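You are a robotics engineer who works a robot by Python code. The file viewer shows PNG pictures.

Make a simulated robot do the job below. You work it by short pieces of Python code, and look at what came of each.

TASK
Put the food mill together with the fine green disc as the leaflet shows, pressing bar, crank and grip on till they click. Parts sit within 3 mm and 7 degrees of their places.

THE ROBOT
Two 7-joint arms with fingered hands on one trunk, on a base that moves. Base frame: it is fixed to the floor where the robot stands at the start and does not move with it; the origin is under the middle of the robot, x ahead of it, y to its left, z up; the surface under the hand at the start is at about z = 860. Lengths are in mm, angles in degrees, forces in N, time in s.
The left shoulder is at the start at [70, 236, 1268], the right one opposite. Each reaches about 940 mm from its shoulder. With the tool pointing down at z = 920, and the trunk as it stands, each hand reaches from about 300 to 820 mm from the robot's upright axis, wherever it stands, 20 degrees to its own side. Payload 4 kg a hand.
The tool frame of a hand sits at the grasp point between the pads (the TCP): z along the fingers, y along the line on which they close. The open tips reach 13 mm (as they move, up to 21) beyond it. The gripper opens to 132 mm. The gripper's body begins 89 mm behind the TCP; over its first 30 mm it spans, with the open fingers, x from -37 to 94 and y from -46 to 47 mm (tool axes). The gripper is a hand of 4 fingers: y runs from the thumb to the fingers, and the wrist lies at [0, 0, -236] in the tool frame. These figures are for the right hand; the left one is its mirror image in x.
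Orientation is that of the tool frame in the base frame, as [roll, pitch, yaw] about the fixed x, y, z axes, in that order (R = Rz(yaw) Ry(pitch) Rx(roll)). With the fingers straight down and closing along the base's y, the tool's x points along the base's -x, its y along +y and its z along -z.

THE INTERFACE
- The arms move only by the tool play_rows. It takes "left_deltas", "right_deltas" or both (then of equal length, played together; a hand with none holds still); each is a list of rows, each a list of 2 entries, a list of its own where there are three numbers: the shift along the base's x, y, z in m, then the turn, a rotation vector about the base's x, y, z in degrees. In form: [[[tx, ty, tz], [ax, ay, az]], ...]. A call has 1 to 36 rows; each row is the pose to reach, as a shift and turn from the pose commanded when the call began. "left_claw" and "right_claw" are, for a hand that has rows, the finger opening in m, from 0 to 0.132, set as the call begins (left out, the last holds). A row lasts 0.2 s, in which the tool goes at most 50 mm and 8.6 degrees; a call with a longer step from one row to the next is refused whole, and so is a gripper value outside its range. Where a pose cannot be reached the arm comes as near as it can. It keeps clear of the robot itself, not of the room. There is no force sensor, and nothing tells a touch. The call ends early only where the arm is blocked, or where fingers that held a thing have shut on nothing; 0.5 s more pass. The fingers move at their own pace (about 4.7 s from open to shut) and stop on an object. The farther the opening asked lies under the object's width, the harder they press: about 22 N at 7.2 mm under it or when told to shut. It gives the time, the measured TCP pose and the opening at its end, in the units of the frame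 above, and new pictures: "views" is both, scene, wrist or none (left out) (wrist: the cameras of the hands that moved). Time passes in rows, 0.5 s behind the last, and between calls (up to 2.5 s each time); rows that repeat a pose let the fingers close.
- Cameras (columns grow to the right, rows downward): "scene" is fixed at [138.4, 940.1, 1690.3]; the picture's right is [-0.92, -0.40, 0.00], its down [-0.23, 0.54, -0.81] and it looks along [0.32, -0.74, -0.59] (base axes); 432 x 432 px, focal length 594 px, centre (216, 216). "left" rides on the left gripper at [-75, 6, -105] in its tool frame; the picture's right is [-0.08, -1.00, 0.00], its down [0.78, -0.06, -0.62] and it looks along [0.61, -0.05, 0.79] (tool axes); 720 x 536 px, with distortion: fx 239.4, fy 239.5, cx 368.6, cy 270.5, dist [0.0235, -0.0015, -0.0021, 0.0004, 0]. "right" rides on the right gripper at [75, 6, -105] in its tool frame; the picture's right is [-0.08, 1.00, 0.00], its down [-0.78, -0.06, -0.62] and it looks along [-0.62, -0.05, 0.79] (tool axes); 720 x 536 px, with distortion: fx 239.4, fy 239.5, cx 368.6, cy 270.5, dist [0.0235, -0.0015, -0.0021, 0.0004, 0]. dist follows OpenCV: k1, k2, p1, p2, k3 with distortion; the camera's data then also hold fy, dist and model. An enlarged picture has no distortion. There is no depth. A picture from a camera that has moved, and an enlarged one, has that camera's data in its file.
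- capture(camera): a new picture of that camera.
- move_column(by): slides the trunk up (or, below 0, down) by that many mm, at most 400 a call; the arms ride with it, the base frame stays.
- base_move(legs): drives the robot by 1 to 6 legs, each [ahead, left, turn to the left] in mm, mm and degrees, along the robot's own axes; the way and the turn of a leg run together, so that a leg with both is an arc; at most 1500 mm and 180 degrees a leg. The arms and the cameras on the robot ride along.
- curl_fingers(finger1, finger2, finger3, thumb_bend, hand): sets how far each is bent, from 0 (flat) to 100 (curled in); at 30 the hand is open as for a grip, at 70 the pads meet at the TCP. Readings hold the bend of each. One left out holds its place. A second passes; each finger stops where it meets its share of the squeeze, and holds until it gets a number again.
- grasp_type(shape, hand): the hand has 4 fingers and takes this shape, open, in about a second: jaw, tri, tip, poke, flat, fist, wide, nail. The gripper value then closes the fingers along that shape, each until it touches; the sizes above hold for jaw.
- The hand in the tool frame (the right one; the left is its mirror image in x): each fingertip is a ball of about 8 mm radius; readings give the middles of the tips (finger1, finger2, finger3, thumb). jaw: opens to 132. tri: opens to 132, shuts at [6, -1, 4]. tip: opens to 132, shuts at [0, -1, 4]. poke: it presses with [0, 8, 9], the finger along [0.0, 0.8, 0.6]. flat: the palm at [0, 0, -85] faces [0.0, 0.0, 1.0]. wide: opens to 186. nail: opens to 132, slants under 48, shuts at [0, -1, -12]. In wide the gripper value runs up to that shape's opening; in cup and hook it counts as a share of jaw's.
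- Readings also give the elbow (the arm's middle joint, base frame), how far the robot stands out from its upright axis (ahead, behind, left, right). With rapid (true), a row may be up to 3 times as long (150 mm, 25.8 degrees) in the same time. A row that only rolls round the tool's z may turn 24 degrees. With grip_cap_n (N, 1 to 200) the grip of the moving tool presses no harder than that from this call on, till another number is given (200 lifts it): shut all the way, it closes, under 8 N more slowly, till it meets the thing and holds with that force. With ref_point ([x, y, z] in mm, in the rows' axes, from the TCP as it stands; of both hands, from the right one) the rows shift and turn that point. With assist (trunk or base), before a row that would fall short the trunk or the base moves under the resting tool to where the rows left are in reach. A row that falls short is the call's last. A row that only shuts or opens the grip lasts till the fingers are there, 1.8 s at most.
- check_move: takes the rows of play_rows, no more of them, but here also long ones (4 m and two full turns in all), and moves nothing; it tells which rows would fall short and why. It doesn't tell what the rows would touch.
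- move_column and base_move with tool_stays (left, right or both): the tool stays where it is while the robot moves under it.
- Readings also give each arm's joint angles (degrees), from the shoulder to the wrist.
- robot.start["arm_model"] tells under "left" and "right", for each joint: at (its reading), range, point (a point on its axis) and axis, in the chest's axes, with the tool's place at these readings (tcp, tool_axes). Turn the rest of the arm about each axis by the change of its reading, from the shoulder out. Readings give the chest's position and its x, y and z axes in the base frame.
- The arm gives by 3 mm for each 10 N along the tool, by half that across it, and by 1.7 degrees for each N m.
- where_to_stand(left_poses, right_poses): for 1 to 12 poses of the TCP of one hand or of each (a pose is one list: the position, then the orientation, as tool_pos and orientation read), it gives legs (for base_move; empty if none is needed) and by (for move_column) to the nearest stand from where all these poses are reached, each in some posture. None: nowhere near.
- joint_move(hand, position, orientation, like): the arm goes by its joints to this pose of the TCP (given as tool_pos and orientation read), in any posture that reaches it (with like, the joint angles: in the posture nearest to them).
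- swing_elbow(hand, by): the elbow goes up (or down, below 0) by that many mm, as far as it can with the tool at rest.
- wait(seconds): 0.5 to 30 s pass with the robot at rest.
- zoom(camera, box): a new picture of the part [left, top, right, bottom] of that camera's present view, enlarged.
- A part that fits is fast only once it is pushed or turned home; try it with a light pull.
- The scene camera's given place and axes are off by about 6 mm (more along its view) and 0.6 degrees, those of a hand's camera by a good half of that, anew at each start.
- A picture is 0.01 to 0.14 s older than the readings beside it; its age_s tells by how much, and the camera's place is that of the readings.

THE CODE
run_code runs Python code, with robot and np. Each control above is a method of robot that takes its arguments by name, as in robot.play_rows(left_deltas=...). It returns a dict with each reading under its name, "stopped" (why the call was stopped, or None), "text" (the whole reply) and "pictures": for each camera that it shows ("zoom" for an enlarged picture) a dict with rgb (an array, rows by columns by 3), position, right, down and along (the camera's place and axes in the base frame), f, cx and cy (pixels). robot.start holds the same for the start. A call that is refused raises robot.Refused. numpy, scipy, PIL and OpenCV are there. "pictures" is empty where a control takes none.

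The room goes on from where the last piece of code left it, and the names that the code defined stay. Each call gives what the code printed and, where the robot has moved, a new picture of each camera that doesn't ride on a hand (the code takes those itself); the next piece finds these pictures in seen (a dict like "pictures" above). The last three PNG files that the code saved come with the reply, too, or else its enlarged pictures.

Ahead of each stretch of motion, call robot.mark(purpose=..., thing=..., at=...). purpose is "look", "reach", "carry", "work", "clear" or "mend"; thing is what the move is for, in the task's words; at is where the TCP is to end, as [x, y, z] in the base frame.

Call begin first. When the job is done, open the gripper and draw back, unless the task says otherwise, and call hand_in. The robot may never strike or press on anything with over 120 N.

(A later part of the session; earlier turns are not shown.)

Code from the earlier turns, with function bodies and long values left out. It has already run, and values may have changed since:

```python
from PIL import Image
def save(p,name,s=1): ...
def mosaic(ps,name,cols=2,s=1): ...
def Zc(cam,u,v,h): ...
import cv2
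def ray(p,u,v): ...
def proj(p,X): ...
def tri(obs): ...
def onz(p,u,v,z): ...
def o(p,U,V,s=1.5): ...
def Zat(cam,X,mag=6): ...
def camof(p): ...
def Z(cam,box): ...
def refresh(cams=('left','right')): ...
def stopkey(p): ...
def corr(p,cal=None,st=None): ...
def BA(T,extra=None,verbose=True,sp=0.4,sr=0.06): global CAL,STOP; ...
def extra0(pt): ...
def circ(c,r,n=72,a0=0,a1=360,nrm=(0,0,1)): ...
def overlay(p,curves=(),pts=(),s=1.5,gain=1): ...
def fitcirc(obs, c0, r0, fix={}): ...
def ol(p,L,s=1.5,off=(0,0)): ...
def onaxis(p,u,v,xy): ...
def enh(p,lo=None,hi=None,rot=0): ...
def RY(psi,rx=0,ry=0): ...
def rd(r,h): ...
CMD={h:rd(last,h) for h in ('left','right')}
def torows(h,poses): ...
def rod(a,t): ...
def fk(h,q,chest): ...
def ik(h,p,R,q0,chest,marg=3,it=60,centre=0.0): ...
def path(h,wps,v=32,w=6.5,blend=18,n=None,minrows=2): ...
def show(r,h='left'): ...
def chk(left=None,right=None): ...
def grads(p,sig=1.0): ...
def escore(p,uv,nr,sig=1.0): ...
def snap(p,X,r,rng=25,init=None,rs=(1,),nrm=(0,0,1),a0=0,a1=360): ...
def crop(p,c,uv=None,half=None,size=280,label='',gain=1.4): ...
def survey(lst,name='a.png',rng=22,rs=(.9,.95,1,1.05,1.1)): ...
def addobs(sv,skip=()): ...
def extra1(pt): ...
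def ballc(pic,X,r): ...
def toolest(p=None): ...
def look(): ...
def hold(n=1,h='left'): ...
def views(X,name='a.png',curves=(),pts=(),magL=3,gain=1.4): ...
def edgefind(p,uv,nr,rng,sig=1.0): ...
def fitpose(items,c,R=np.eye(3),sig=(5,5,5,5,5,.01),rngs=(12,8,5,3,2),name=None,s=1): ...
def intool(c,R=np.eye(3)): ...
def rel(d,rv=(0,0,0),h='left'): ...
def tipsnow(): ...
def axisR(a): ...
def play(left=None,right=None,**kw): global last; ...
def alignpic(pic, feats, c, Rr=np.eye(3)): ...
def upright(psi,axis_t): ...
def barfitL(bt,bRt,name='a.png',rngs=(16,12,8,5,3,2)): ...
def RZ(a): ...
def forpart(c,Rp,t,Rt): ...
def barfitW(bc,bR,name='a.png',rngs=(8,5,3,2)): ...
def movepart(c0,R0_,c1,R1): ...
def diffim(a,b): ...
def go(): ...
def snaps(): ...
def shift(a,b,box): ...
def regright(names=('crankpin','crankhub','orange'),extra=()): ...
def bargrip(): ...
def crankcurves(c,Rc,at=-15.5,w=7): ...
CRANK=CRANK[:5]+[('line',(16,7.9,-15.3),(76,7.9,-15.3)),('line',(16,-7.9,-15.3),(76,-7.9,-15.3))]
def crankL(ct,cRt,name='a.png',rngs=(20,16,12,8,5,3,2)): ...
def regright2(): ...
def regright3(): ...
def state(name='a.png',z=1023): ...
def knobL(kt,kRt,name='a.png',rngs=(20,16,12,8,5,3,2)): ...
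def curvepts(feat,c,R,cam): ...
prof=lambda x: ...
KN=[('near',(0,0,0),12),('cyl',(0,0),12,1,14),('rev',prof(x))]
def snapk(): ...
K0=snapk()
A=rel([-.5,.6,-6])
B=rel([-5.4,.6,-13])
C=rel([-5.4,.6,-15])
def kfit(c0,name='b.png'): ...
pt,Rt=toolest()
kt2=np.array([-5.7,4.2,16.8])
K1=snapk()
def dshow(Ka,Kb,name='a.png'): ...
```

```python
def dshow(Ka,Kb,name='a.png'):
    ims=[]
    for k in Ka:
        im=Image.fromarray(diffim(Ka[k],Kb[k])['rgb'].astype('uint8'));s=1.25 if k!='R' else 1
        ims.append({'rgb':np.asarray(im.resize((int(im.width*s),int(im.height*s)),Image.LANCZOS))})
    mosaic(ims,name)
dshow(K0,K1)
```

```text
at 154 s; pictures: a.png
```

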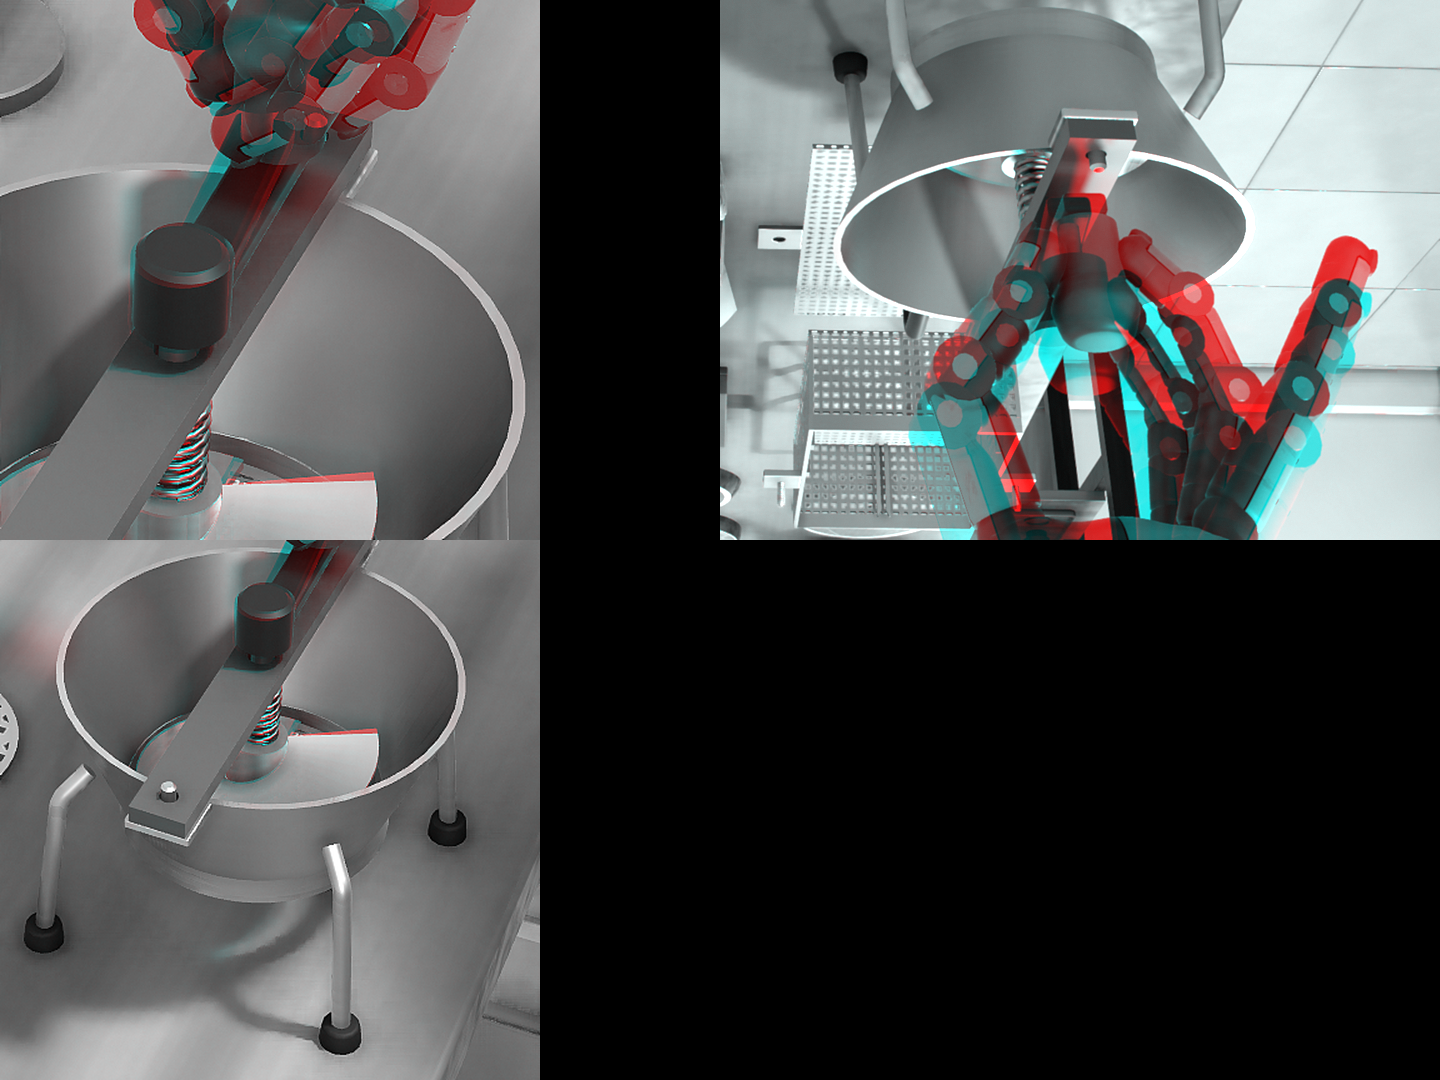

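```python
ZN=CMD['left'][0][2]
C=rel([-.5,0.3,-5.5])
robot.mark(purpose='work',thing='grip',at=[float(x) for x in C[0]])
play(left=path('left',[C],v=1.4),grip_cap_n=18)
look();regright3()
pt,Rt=toolest()
ck,Rk,V=kfit(pt+Rt@[-4.2,3.2,16.5]);K2=snapk();dshow(K1,K2)
```

```text
left t 155.8 stopped None pos [ 410.4   67.3 1024.4] err [ 0.48 -2.25  5.07] roterr [-0.28 -0.35  0.18] gap 9.6
   tips [[-23.6, -4.1, 3.1], [-0.3, 19.2, 5.2], [22.9, 86.6, -0.1], [0.2, -13.7, 2.9]] bend [75.0, 64.0, 17.0, 66.0] q [119.2, 22.5, -110.2, 121.5, -68.2, 20.9, 6.0] elbow [365.7, 342.0, 1419.9] chest [3.5, -2.7, 1268.6]
cam-tool [ 410.7    67.62 1021.44] err [ 0.78 -1.94  2.11] [-0.23 -0.31 -0.02] rightcam [ 533.3 -429.1 1237.2]
fit [405.24 144.39 992.05] axis tilt(deg x,y) [-0.33  0.02] yaw -91.32 inl [('right', 153, 361)]
fit [ 405.17   72.31 1006.87] axis tilt(deg x,y) [-0.6  -0.78] yaw -0.0 inl [('scene', 69, 120), ('right', 81, 120)]
in tool [-4.54  5.07 14.79]
fit [ 406.11  142.15 1023.16] axis tilt(deg x,y) [ 0.28 -0.94] yaw -91.38 inl [('scene', 164, 210), ('right', 7, 60)]
at 156 s; pictures: scene, c.png, b.png, a.png
```

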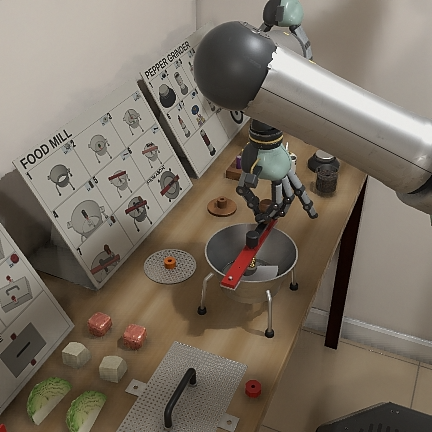

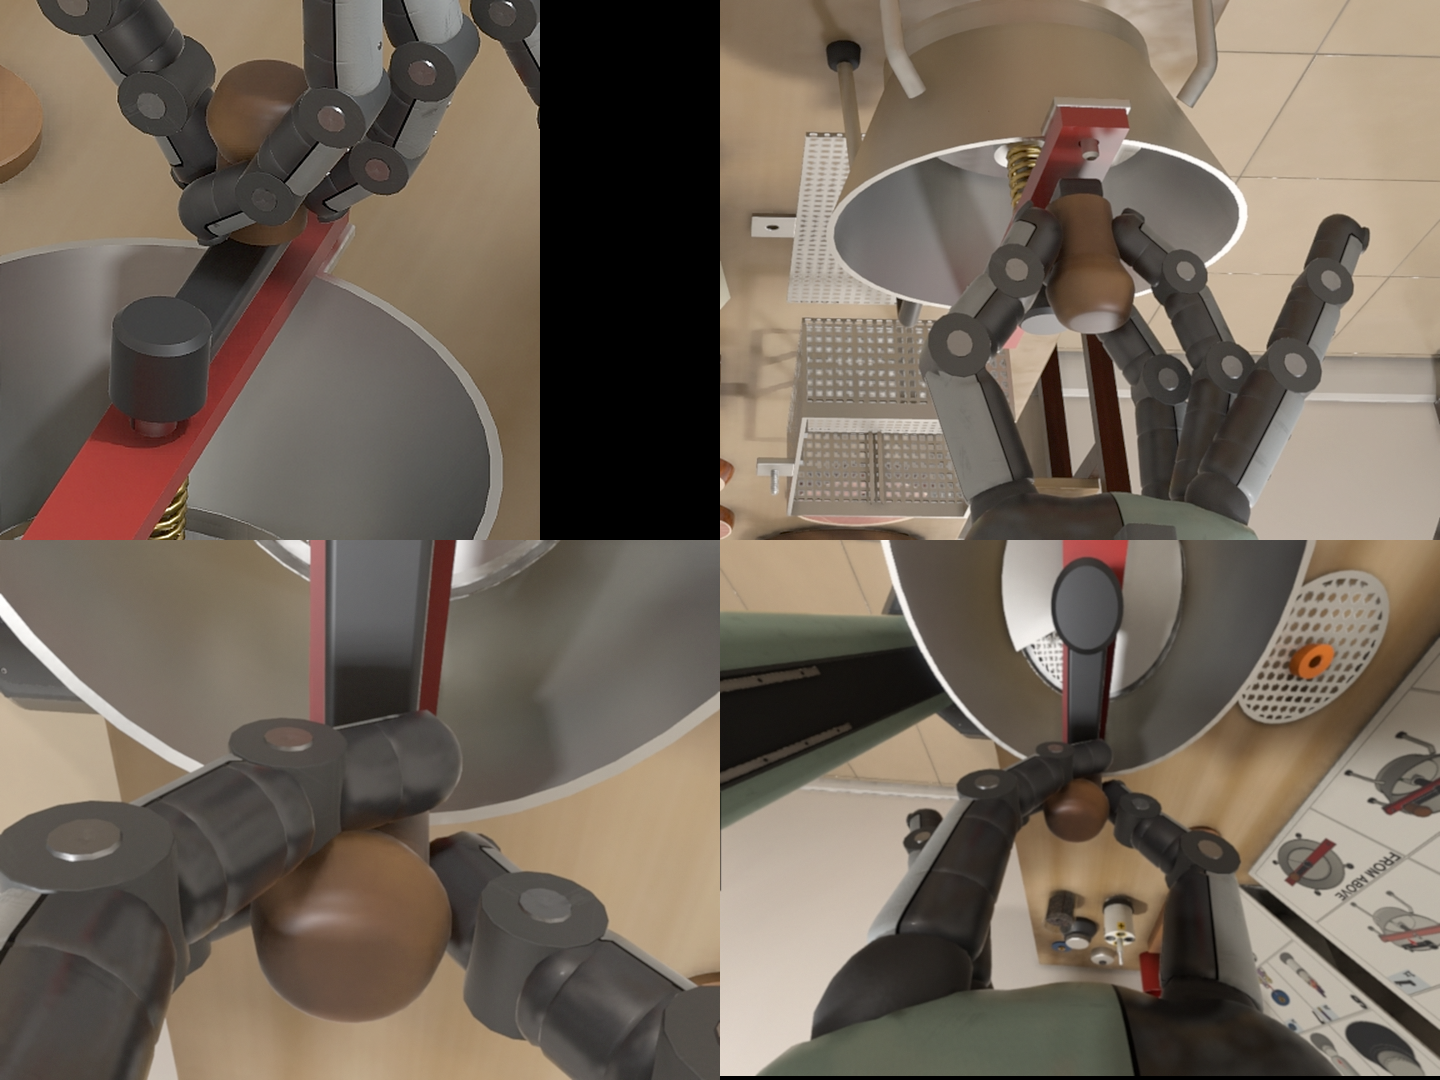

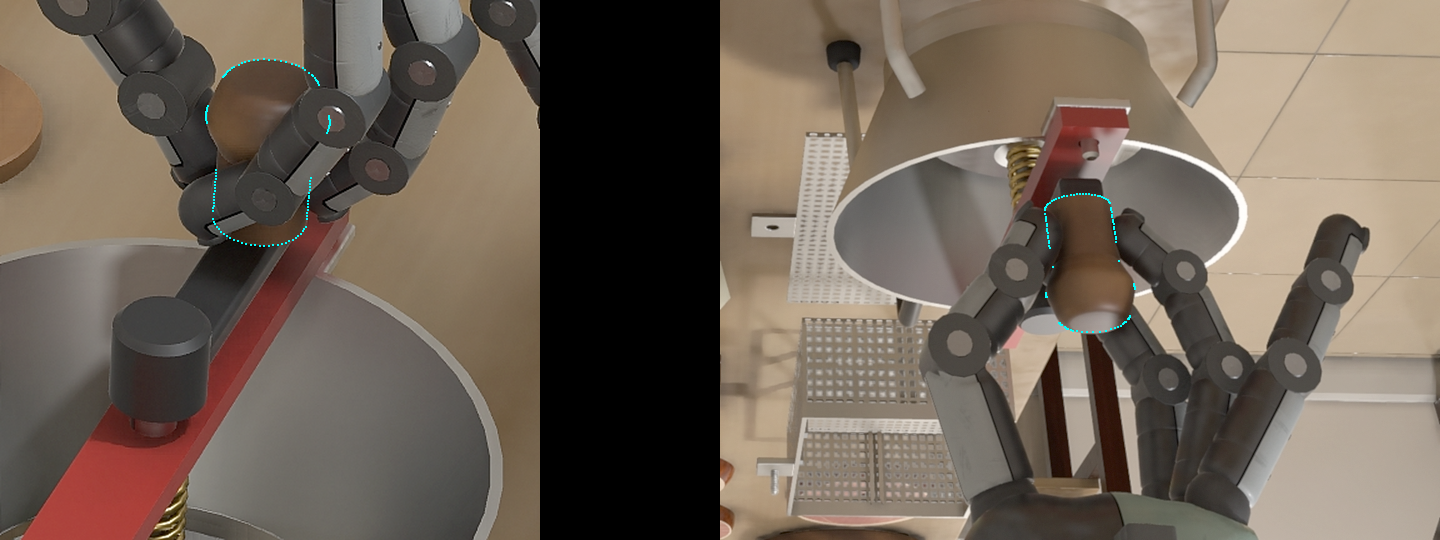

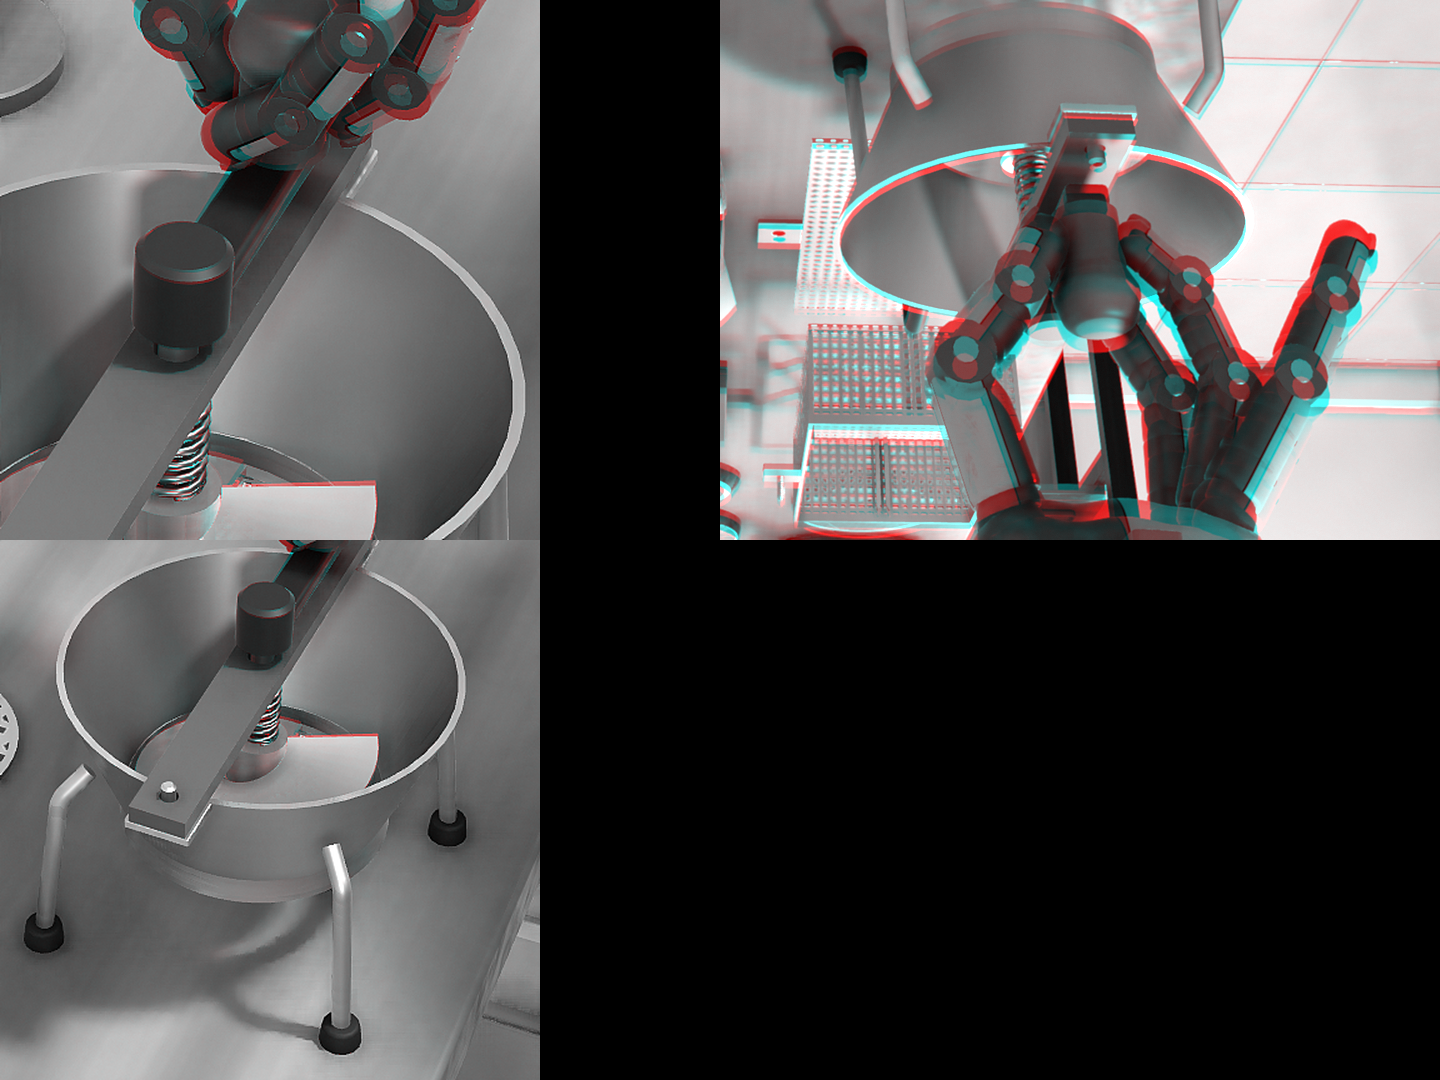

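```python
print(K1['R']['rgb'].shape)
def relR(Ka,Kb):
    def sh(box,x0=(0,0)):
        l,t,r_,b_=box
        A=np.asarray(Ka['R']['rgb']).astype(np.float32).mean(2);B=np.asarray(Kb['R']['rgb']).astype(np.float32).mean(2)
        m=cv2.matchTemplate(B[max(t-40,0):b_+40,l-20:r_+20],A[t:b_,l:r_],cv2.TM_CCOEFF_NORMED);j,i=np.unravel_index(m.argmax(),m.shape)
        sub=lambda a,b,c:.5*(a-c)/(a-2*b+c)
        return np.array([i-20+sub(*m[j,i-1:i+2]),j-(t-max(t-40,0))+sub(*m[j-1:j+2,i])])
    ref=sh((335,95,425,150));f3=sh((570,225,665,400));kn=sh((345,290,415,350));ce=sh((340,180,395,203))
    print('ref',ref,'finger3',f3-ref,'knob',kn-ref,'crank end',ce-ref)
import cv2
relR(K1,K2)
q=corr(K2['R']);X=np.array([[325,50,1050.],[325,50,1049],[325,49,1050],[326,50,1050]]);u=proj(q,X);print(u[0],u[1:]-u[0])
q=corr(K2['B'])
for uv in [(447/1.25,(833-540)/1.25),(341/1.25,(1036-540)/1.25),(44/1.25,(936-540)/1.25)]:
    d=q['along']+q['right']*(uv[0]-q['cx'])/q['f']+q['down']*(uv[1]-q['cy'])/q['f'];print(q['position']+d*(864-q['position'][2])/d[2])
H2=Zat('scene',[400,68,1130],5)
```

```text
(540, 720, 3)
ref [-0.99 -5.82] finger3 [ -0.81 -10.43] knob [ 0.65 -8.  ] crank end [ 2.83 -2.97]
[627.19 312.01] [[-0.74 -2.92]
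 [ 0.99 -1.13]
 [-2.9  -0.06]]
[334.3   81.01 864.  ]
[337.84 217.79 864.  ]
[476.53 214.51 864.  ]
at 156 s; pictures: 670_zoom.png
```

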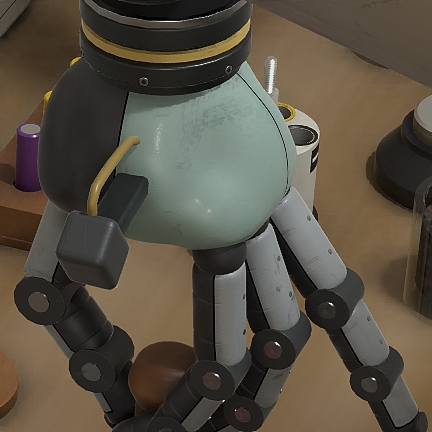

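```python
C=rel([0,0.6,-4.5])
robot.mark(purpose='work',thing='grip',at=[float(x) for x in C[0]])
play(left=path('left',[C],v=1.5))
look();regright3()
ck,Rk,V=kfit(ck-[0,0,.5]);K3=snapk();dshow(K2,K3);relR(K2,K3)
H3=Zat('scene',[400,68,1130],5);print(shift(H2,H3,(50,40,280,290)))
```

```text
left t 157.1 stopped None pos [ 410.1   66.1 1020.7] err [ 0.18 -4.05  5.87] roterr [-0.38 -0.25  0.08] gap 9.8
   tips [[-23.1, -2.3, 3.2], [-0.3, 19.2, 5.2], [22.9, 86.6, -0.1], [-0.6, -13.5, 2.3]] bend [74.0, 64.0, 17.0, 66.0] q [118.8, 22.5, -110.3, 121.5, -68.1, 20.4, 6.0] elbow [365.1, 342.1, 1417.4] chest [3.2, -3.0, 1268.6]
cam-tool [ 410.28   65.66 1018.19] err [ 0.36 -4.49  3.36] [-0.42 -0.25  0.05] rightcam [ 533.4 -429.4 1237. ]
fit [405.36 144.39 991.88] axis tilt(deg x,y) [-0.33  0.02] yaw -91.32 inl [('right', 136, 361)]
fit [ 404.94   72.25 1006.85] axis tilt(deg x,y) [-0.98 -0.42] yaw -0.0 inl [('scene', 65, 120), ('right', 89, 120)]
in tool [-6.48  5.06 11.54]
fit [ 406.06  142.24 1023.25] axis tilt(deg x,y) [ 0.44 -0.07] yaw -92.12 inl [('scene', 169, 210), ('right', 14, 60)]
ref [0.02 0.2 ] finger3 [-1.07 -9.05] knob [ 0.94 -0.38] crank end [ 0.72 -0.31]
[0.7  6.78]
at 157 s; pictures: scene, c.png, b.png, a.png
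```

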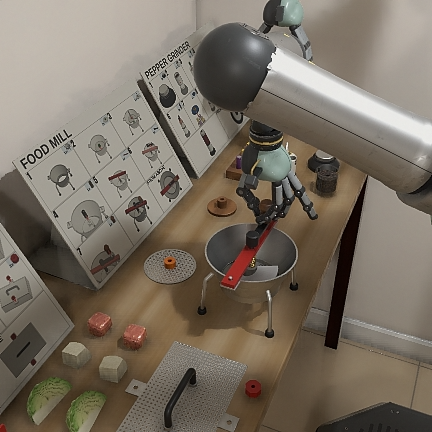

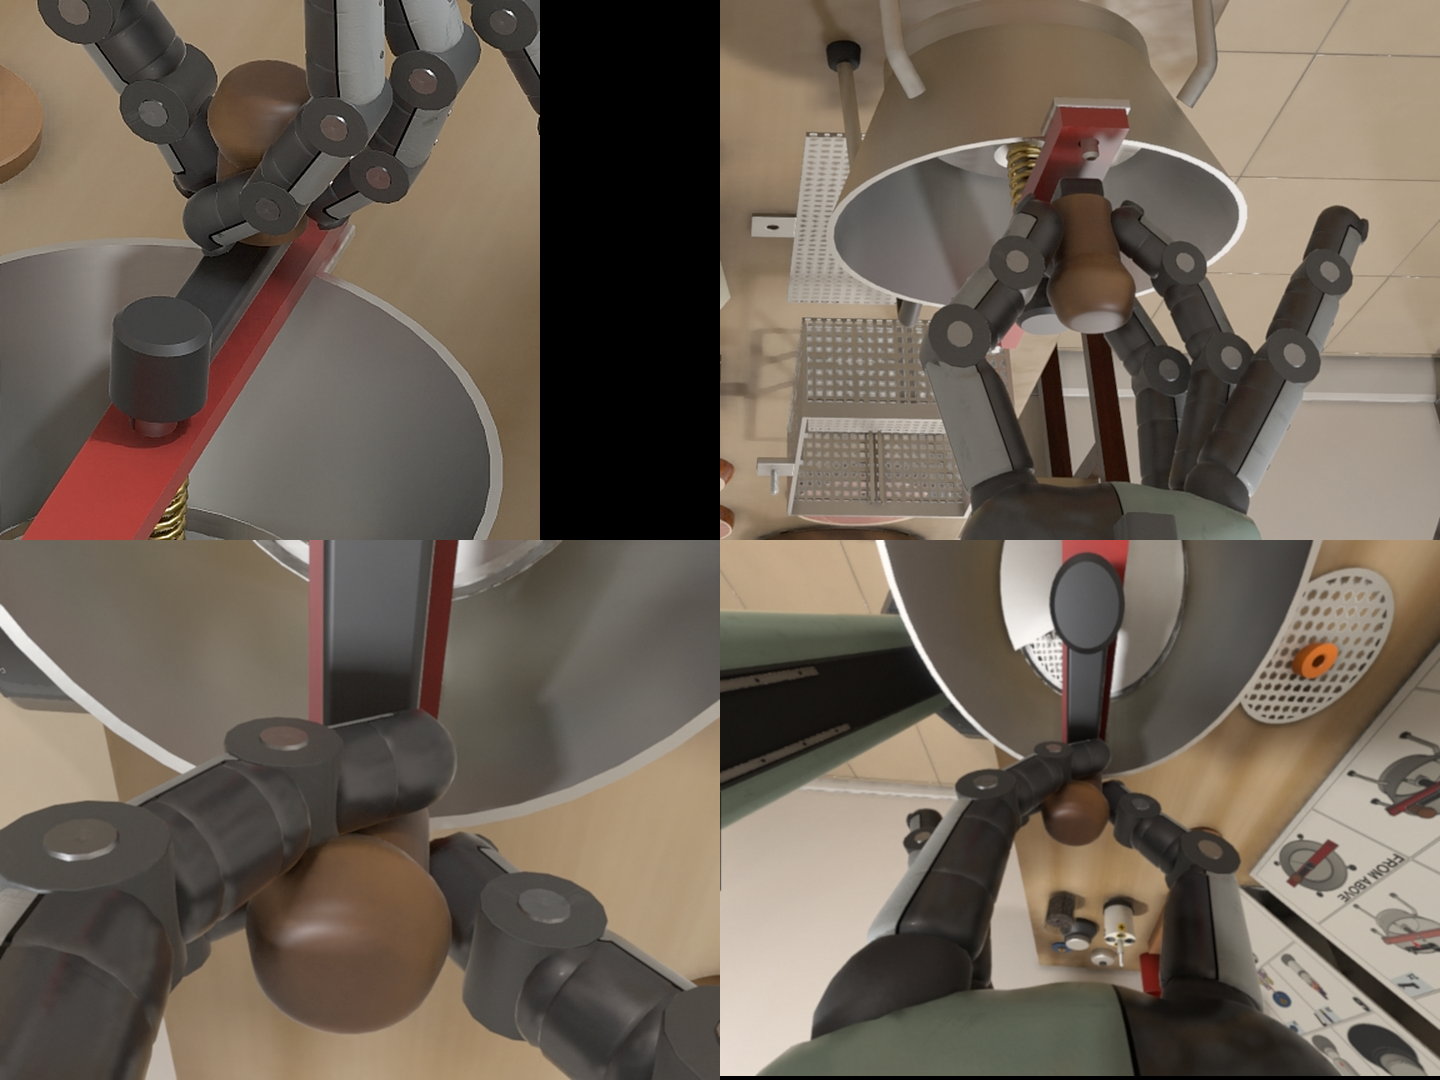

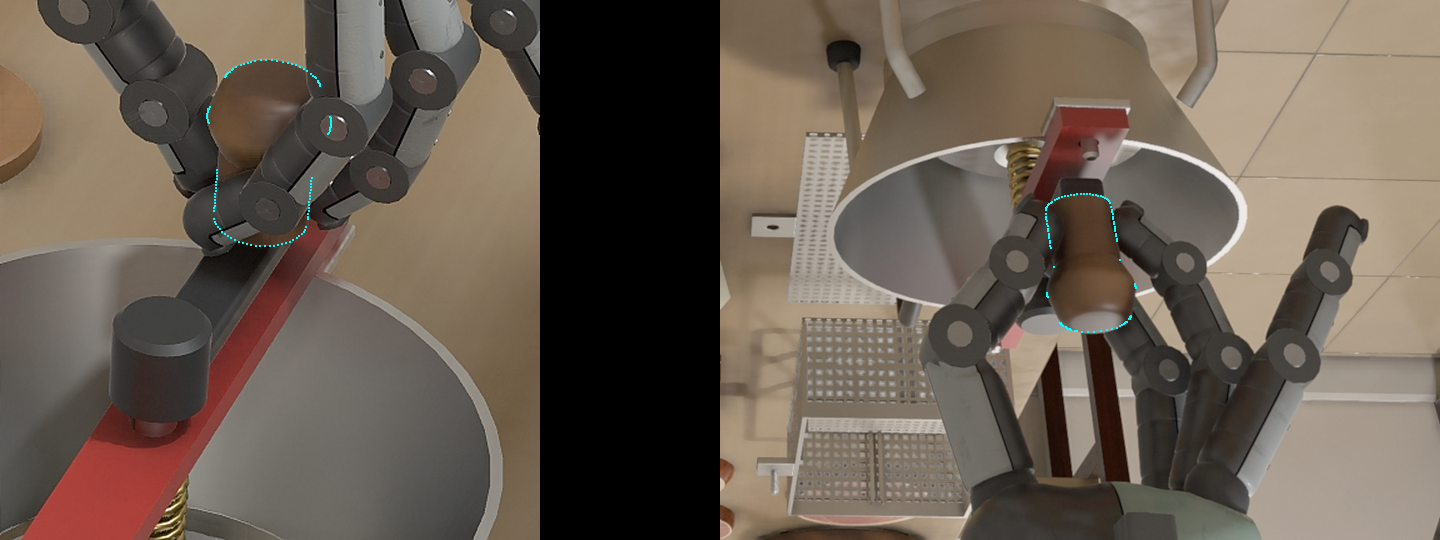

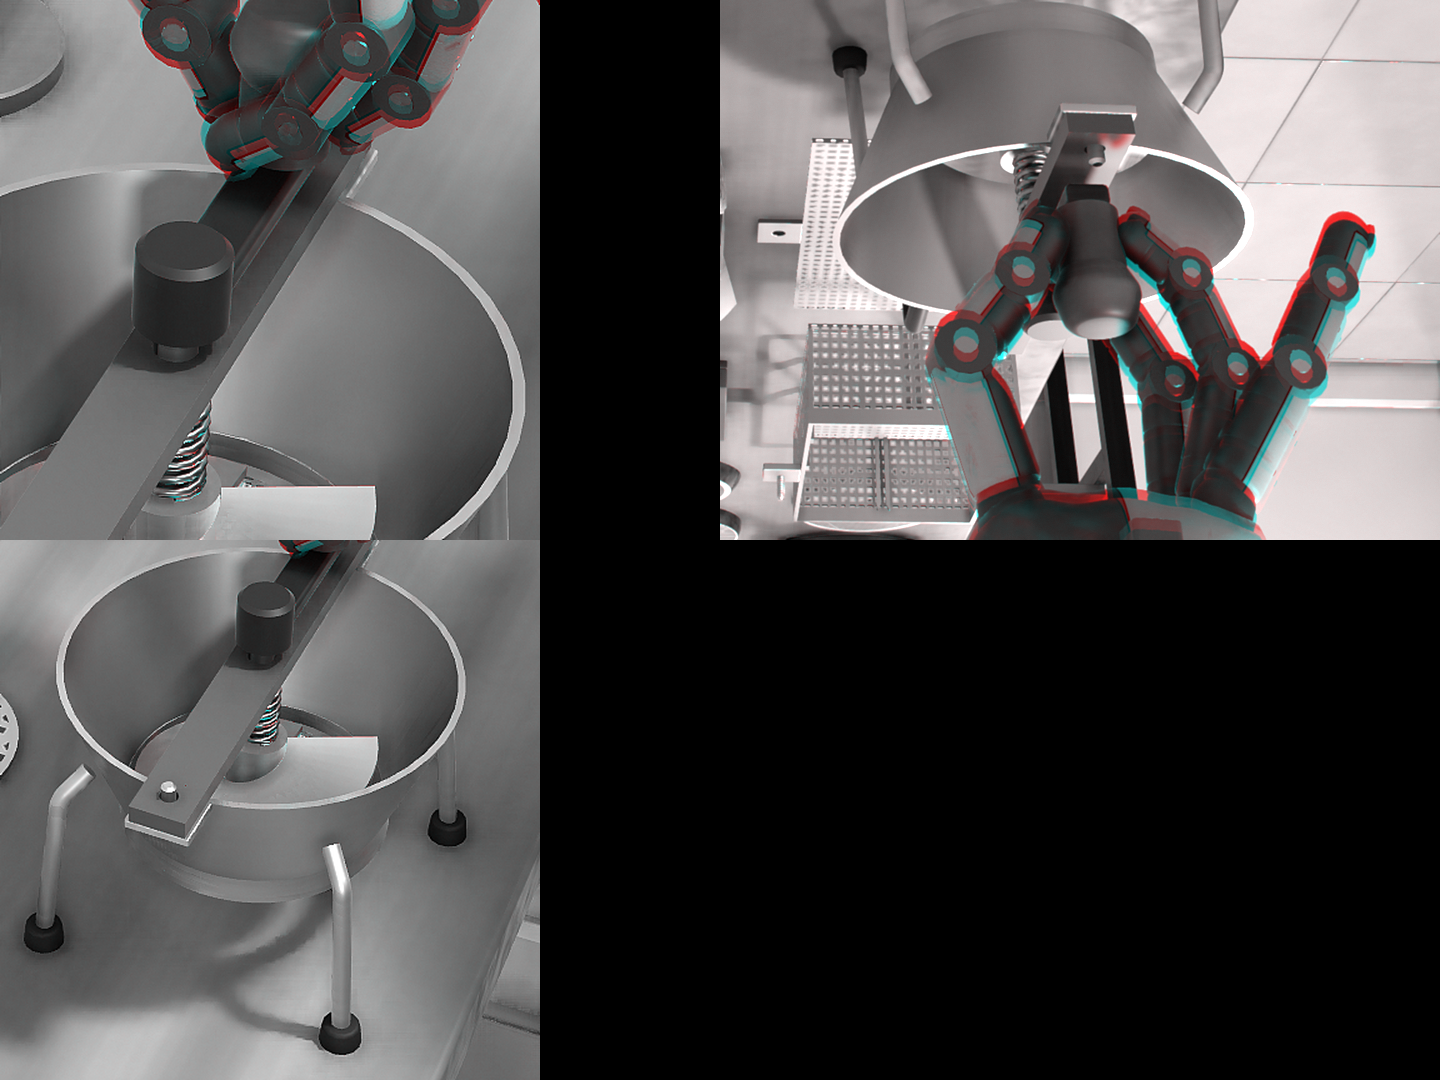

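```python
C=rel([0,-0.3,3.8])
robot.mark(purpose='work',thing='grip',at=[float(x) for x in C[0]+[0,0,7.5]])
play(left=path('left',[C],v=3))
play(left=hold(2)+path('left',[rel([0,0,7.5])],v=2.5),grip_cap_n=2)
look();regright3()
ck,Rk,V=kfit(ck+[0,1,3]);K4=snapk();dshow(K3,K4);relR(K3,K4)
H4=Zat('scene',[400,68,1130],5)
```

```text
left t 158.1 stopped None pos [ 411.2   67.4 1021.5] err [ 1.28 -2.45  2.87] roterr [-0.28 -0.25  0.08] gap 9.8
   tips [[-23.1, -2.3, 3.2], [0.1, 18.9, 3.6], [22.9, 86.6, -0.1], [-0.6, -13.5, 2.3]] bend [74.0, 64.0, 17.0, 66.0] q [119.0, 22.6, -110.2, 121.5, -68.2, 20.7, 5.9] elbow [366.1, 343.3, 1418.6] chest [3.7, -2.9, 1268.4]
left t 159.9 stopped None pos [ 409.9   70.7 1025.4] err [-0.02  0.85 -0.73] roterr [-0.17 -0.15  0.18] gap 9.4
   tips [[-22.8, 2.4, 6.1], [0.0, 18.5, 5.7], [23.1, 93.8, -5.2], [0.1, -17.4, 3.4]] bend [72.0, 63.0, 11.0, 65.0] q [120.2, 22.4, -110.7, 121.7, -67.8, 21.6, 6.3] elbow [365.6, 339.1, 1423.0] chest [3.6, -0.5, 1268.7]
cam-tool [ 410.87   69.27 1024.3 ] err [ 0.95 -0.58 -1.83] [-0.2  -0.2   0.04] rightcam [ 533.4 -427.4 1238.3]
fit [406.12 144.39 993.24] axis tilt(deg x,y) [-0.33  0.02] yaw -91.32 inl [('right', 144, 361)]
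fit [ 405.7    75.13 1010.78] axis tilt(deg x,y) [-0.47  0.78] yaw 0.0 inl [('scene', 71, 120), ('right', 85, 120)]
in tool [-5.7   4.76 13.73]
fit [ 405.49  144.95 1023.16] axis tilt(deg x,y) [0.08 1.45] yaw -89.87 inl [('scene', 167, 210), ('right', 5, 60)]
ref [-4.97  2.04] finger3 [24.1  34.94] knob [-0.58 14.8 ] crank end [-3.14 13.29]
at 160 s; pictures: scene, c.png, b.png, a.png
```

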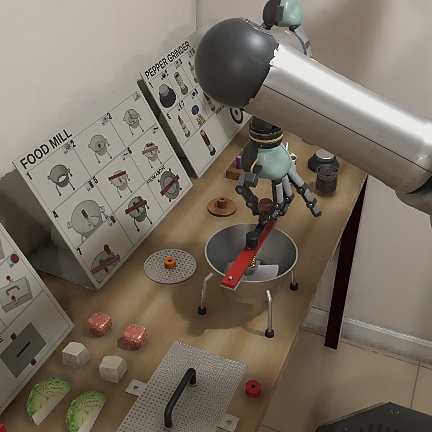

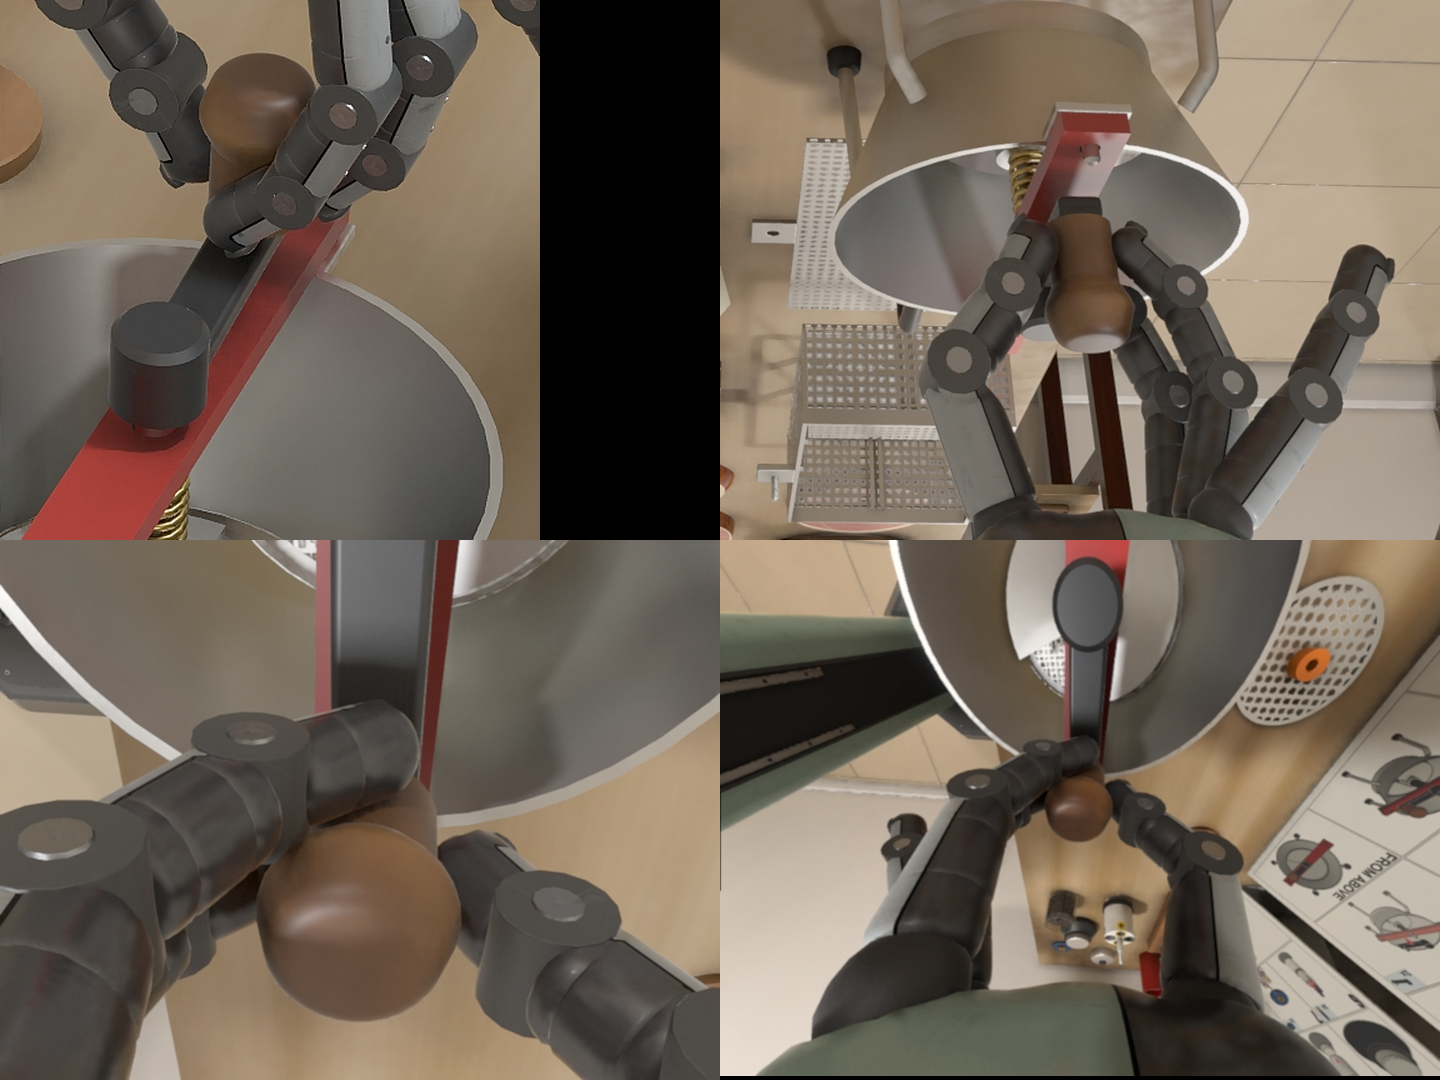

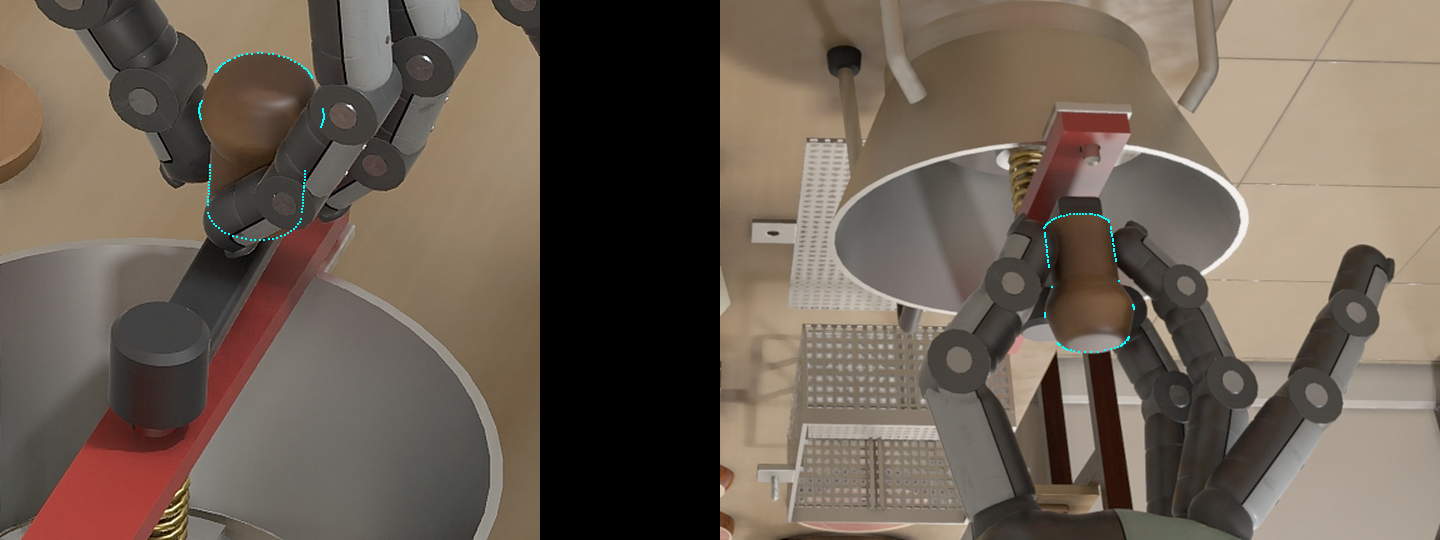

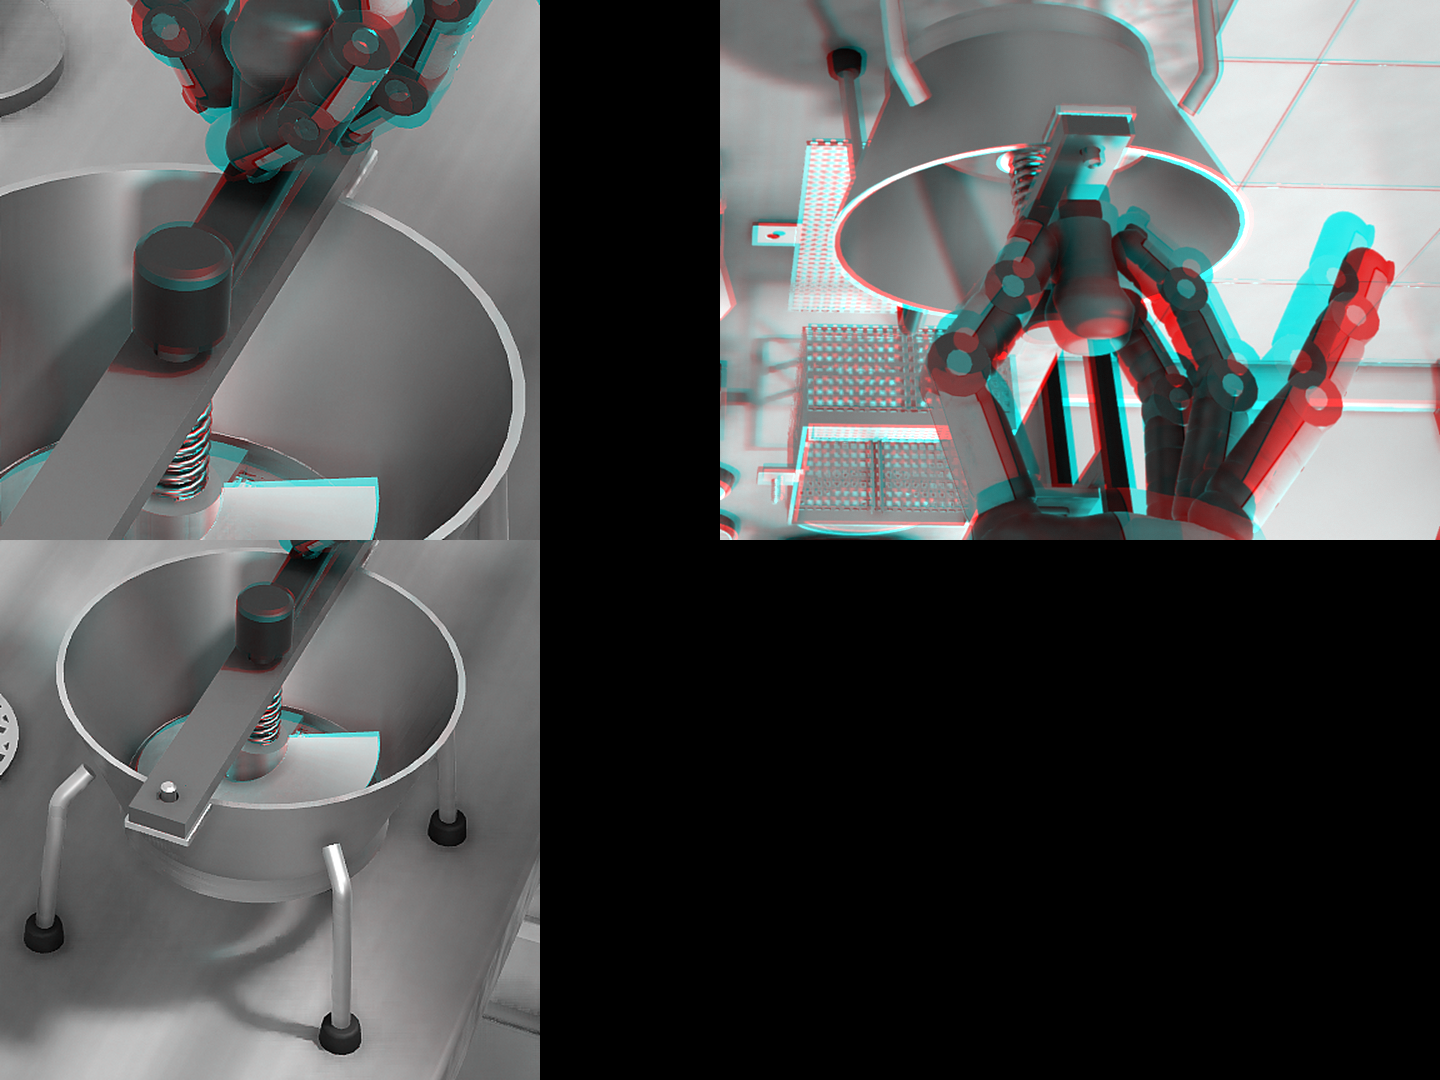

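```python
C=rel([0,0,4.5])
robot.mark(purpose='work',thing='grip',at=[float(x) for x in C[0]])
play(left=path('left',[C],v=3))
look();regright3()
ck,Rk,V=kfit(ck+[0,0,2]);K5=snapk();dshow(K4,K5)
mosaic([{'rgb':np.asarray(Image.fromarray(np.asarray(K['R']['rgb']).astype('uint8')).crop((300,140,440,370)).resize((420,690),Image.LANCZOS))} for K in (K1,K3,K4,K5)],'d.png',4)
```

```text
left t 161.1 stopped None pos [ 409.9   68.8 1031.9] err [-0.02 -1.05  1.27] roterr [-0.17 -0.15  0.18] gap 8.9
   tips [[-22.6, 4.5, 6.2], [0.1, 18.3, 6.5], [23.1, 93.8, -5.2], [0.1, -17.4, 3.4]] bend [71.0, 64.0, 10.0, 65.0] q [120.7, 22.6, -110.2, 121.6, -68.1, 22.4, 6.1] elbow [365.8, 344.5, 1430.0] chest [3.7, -0.3, 1268.7]
cam-tool [ 410.57   70.4  1030.55] err [ 0.65  0.55 -0.08] [-0.23 -0.17  0.16] rightcam [ 533.5 -427.2 1238.3]
fit [406.18 144.39 993.23] axis tilt(deg x,y) [-0.33  0.02] yaw -91.32 inl [('right', 153, 361)]
fit [ 407.22   75.28 1011.76] axis tilt(deg x,y) [-0.75  1.3 ] yaw 0.01 inl [('scene', 84, 120), ('right', 90, 120)]
in tool [-4.82  2.66 18.91]
fit [ 405.6   144.39 1023.09] axis tilt(deg x,y) [-0.22  0.15] yaw -87.93 inl [('scene', 163, 210), ('right', 18, 60)]
at 161 s; pictures: scene, b.png, a.png, d.png
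```

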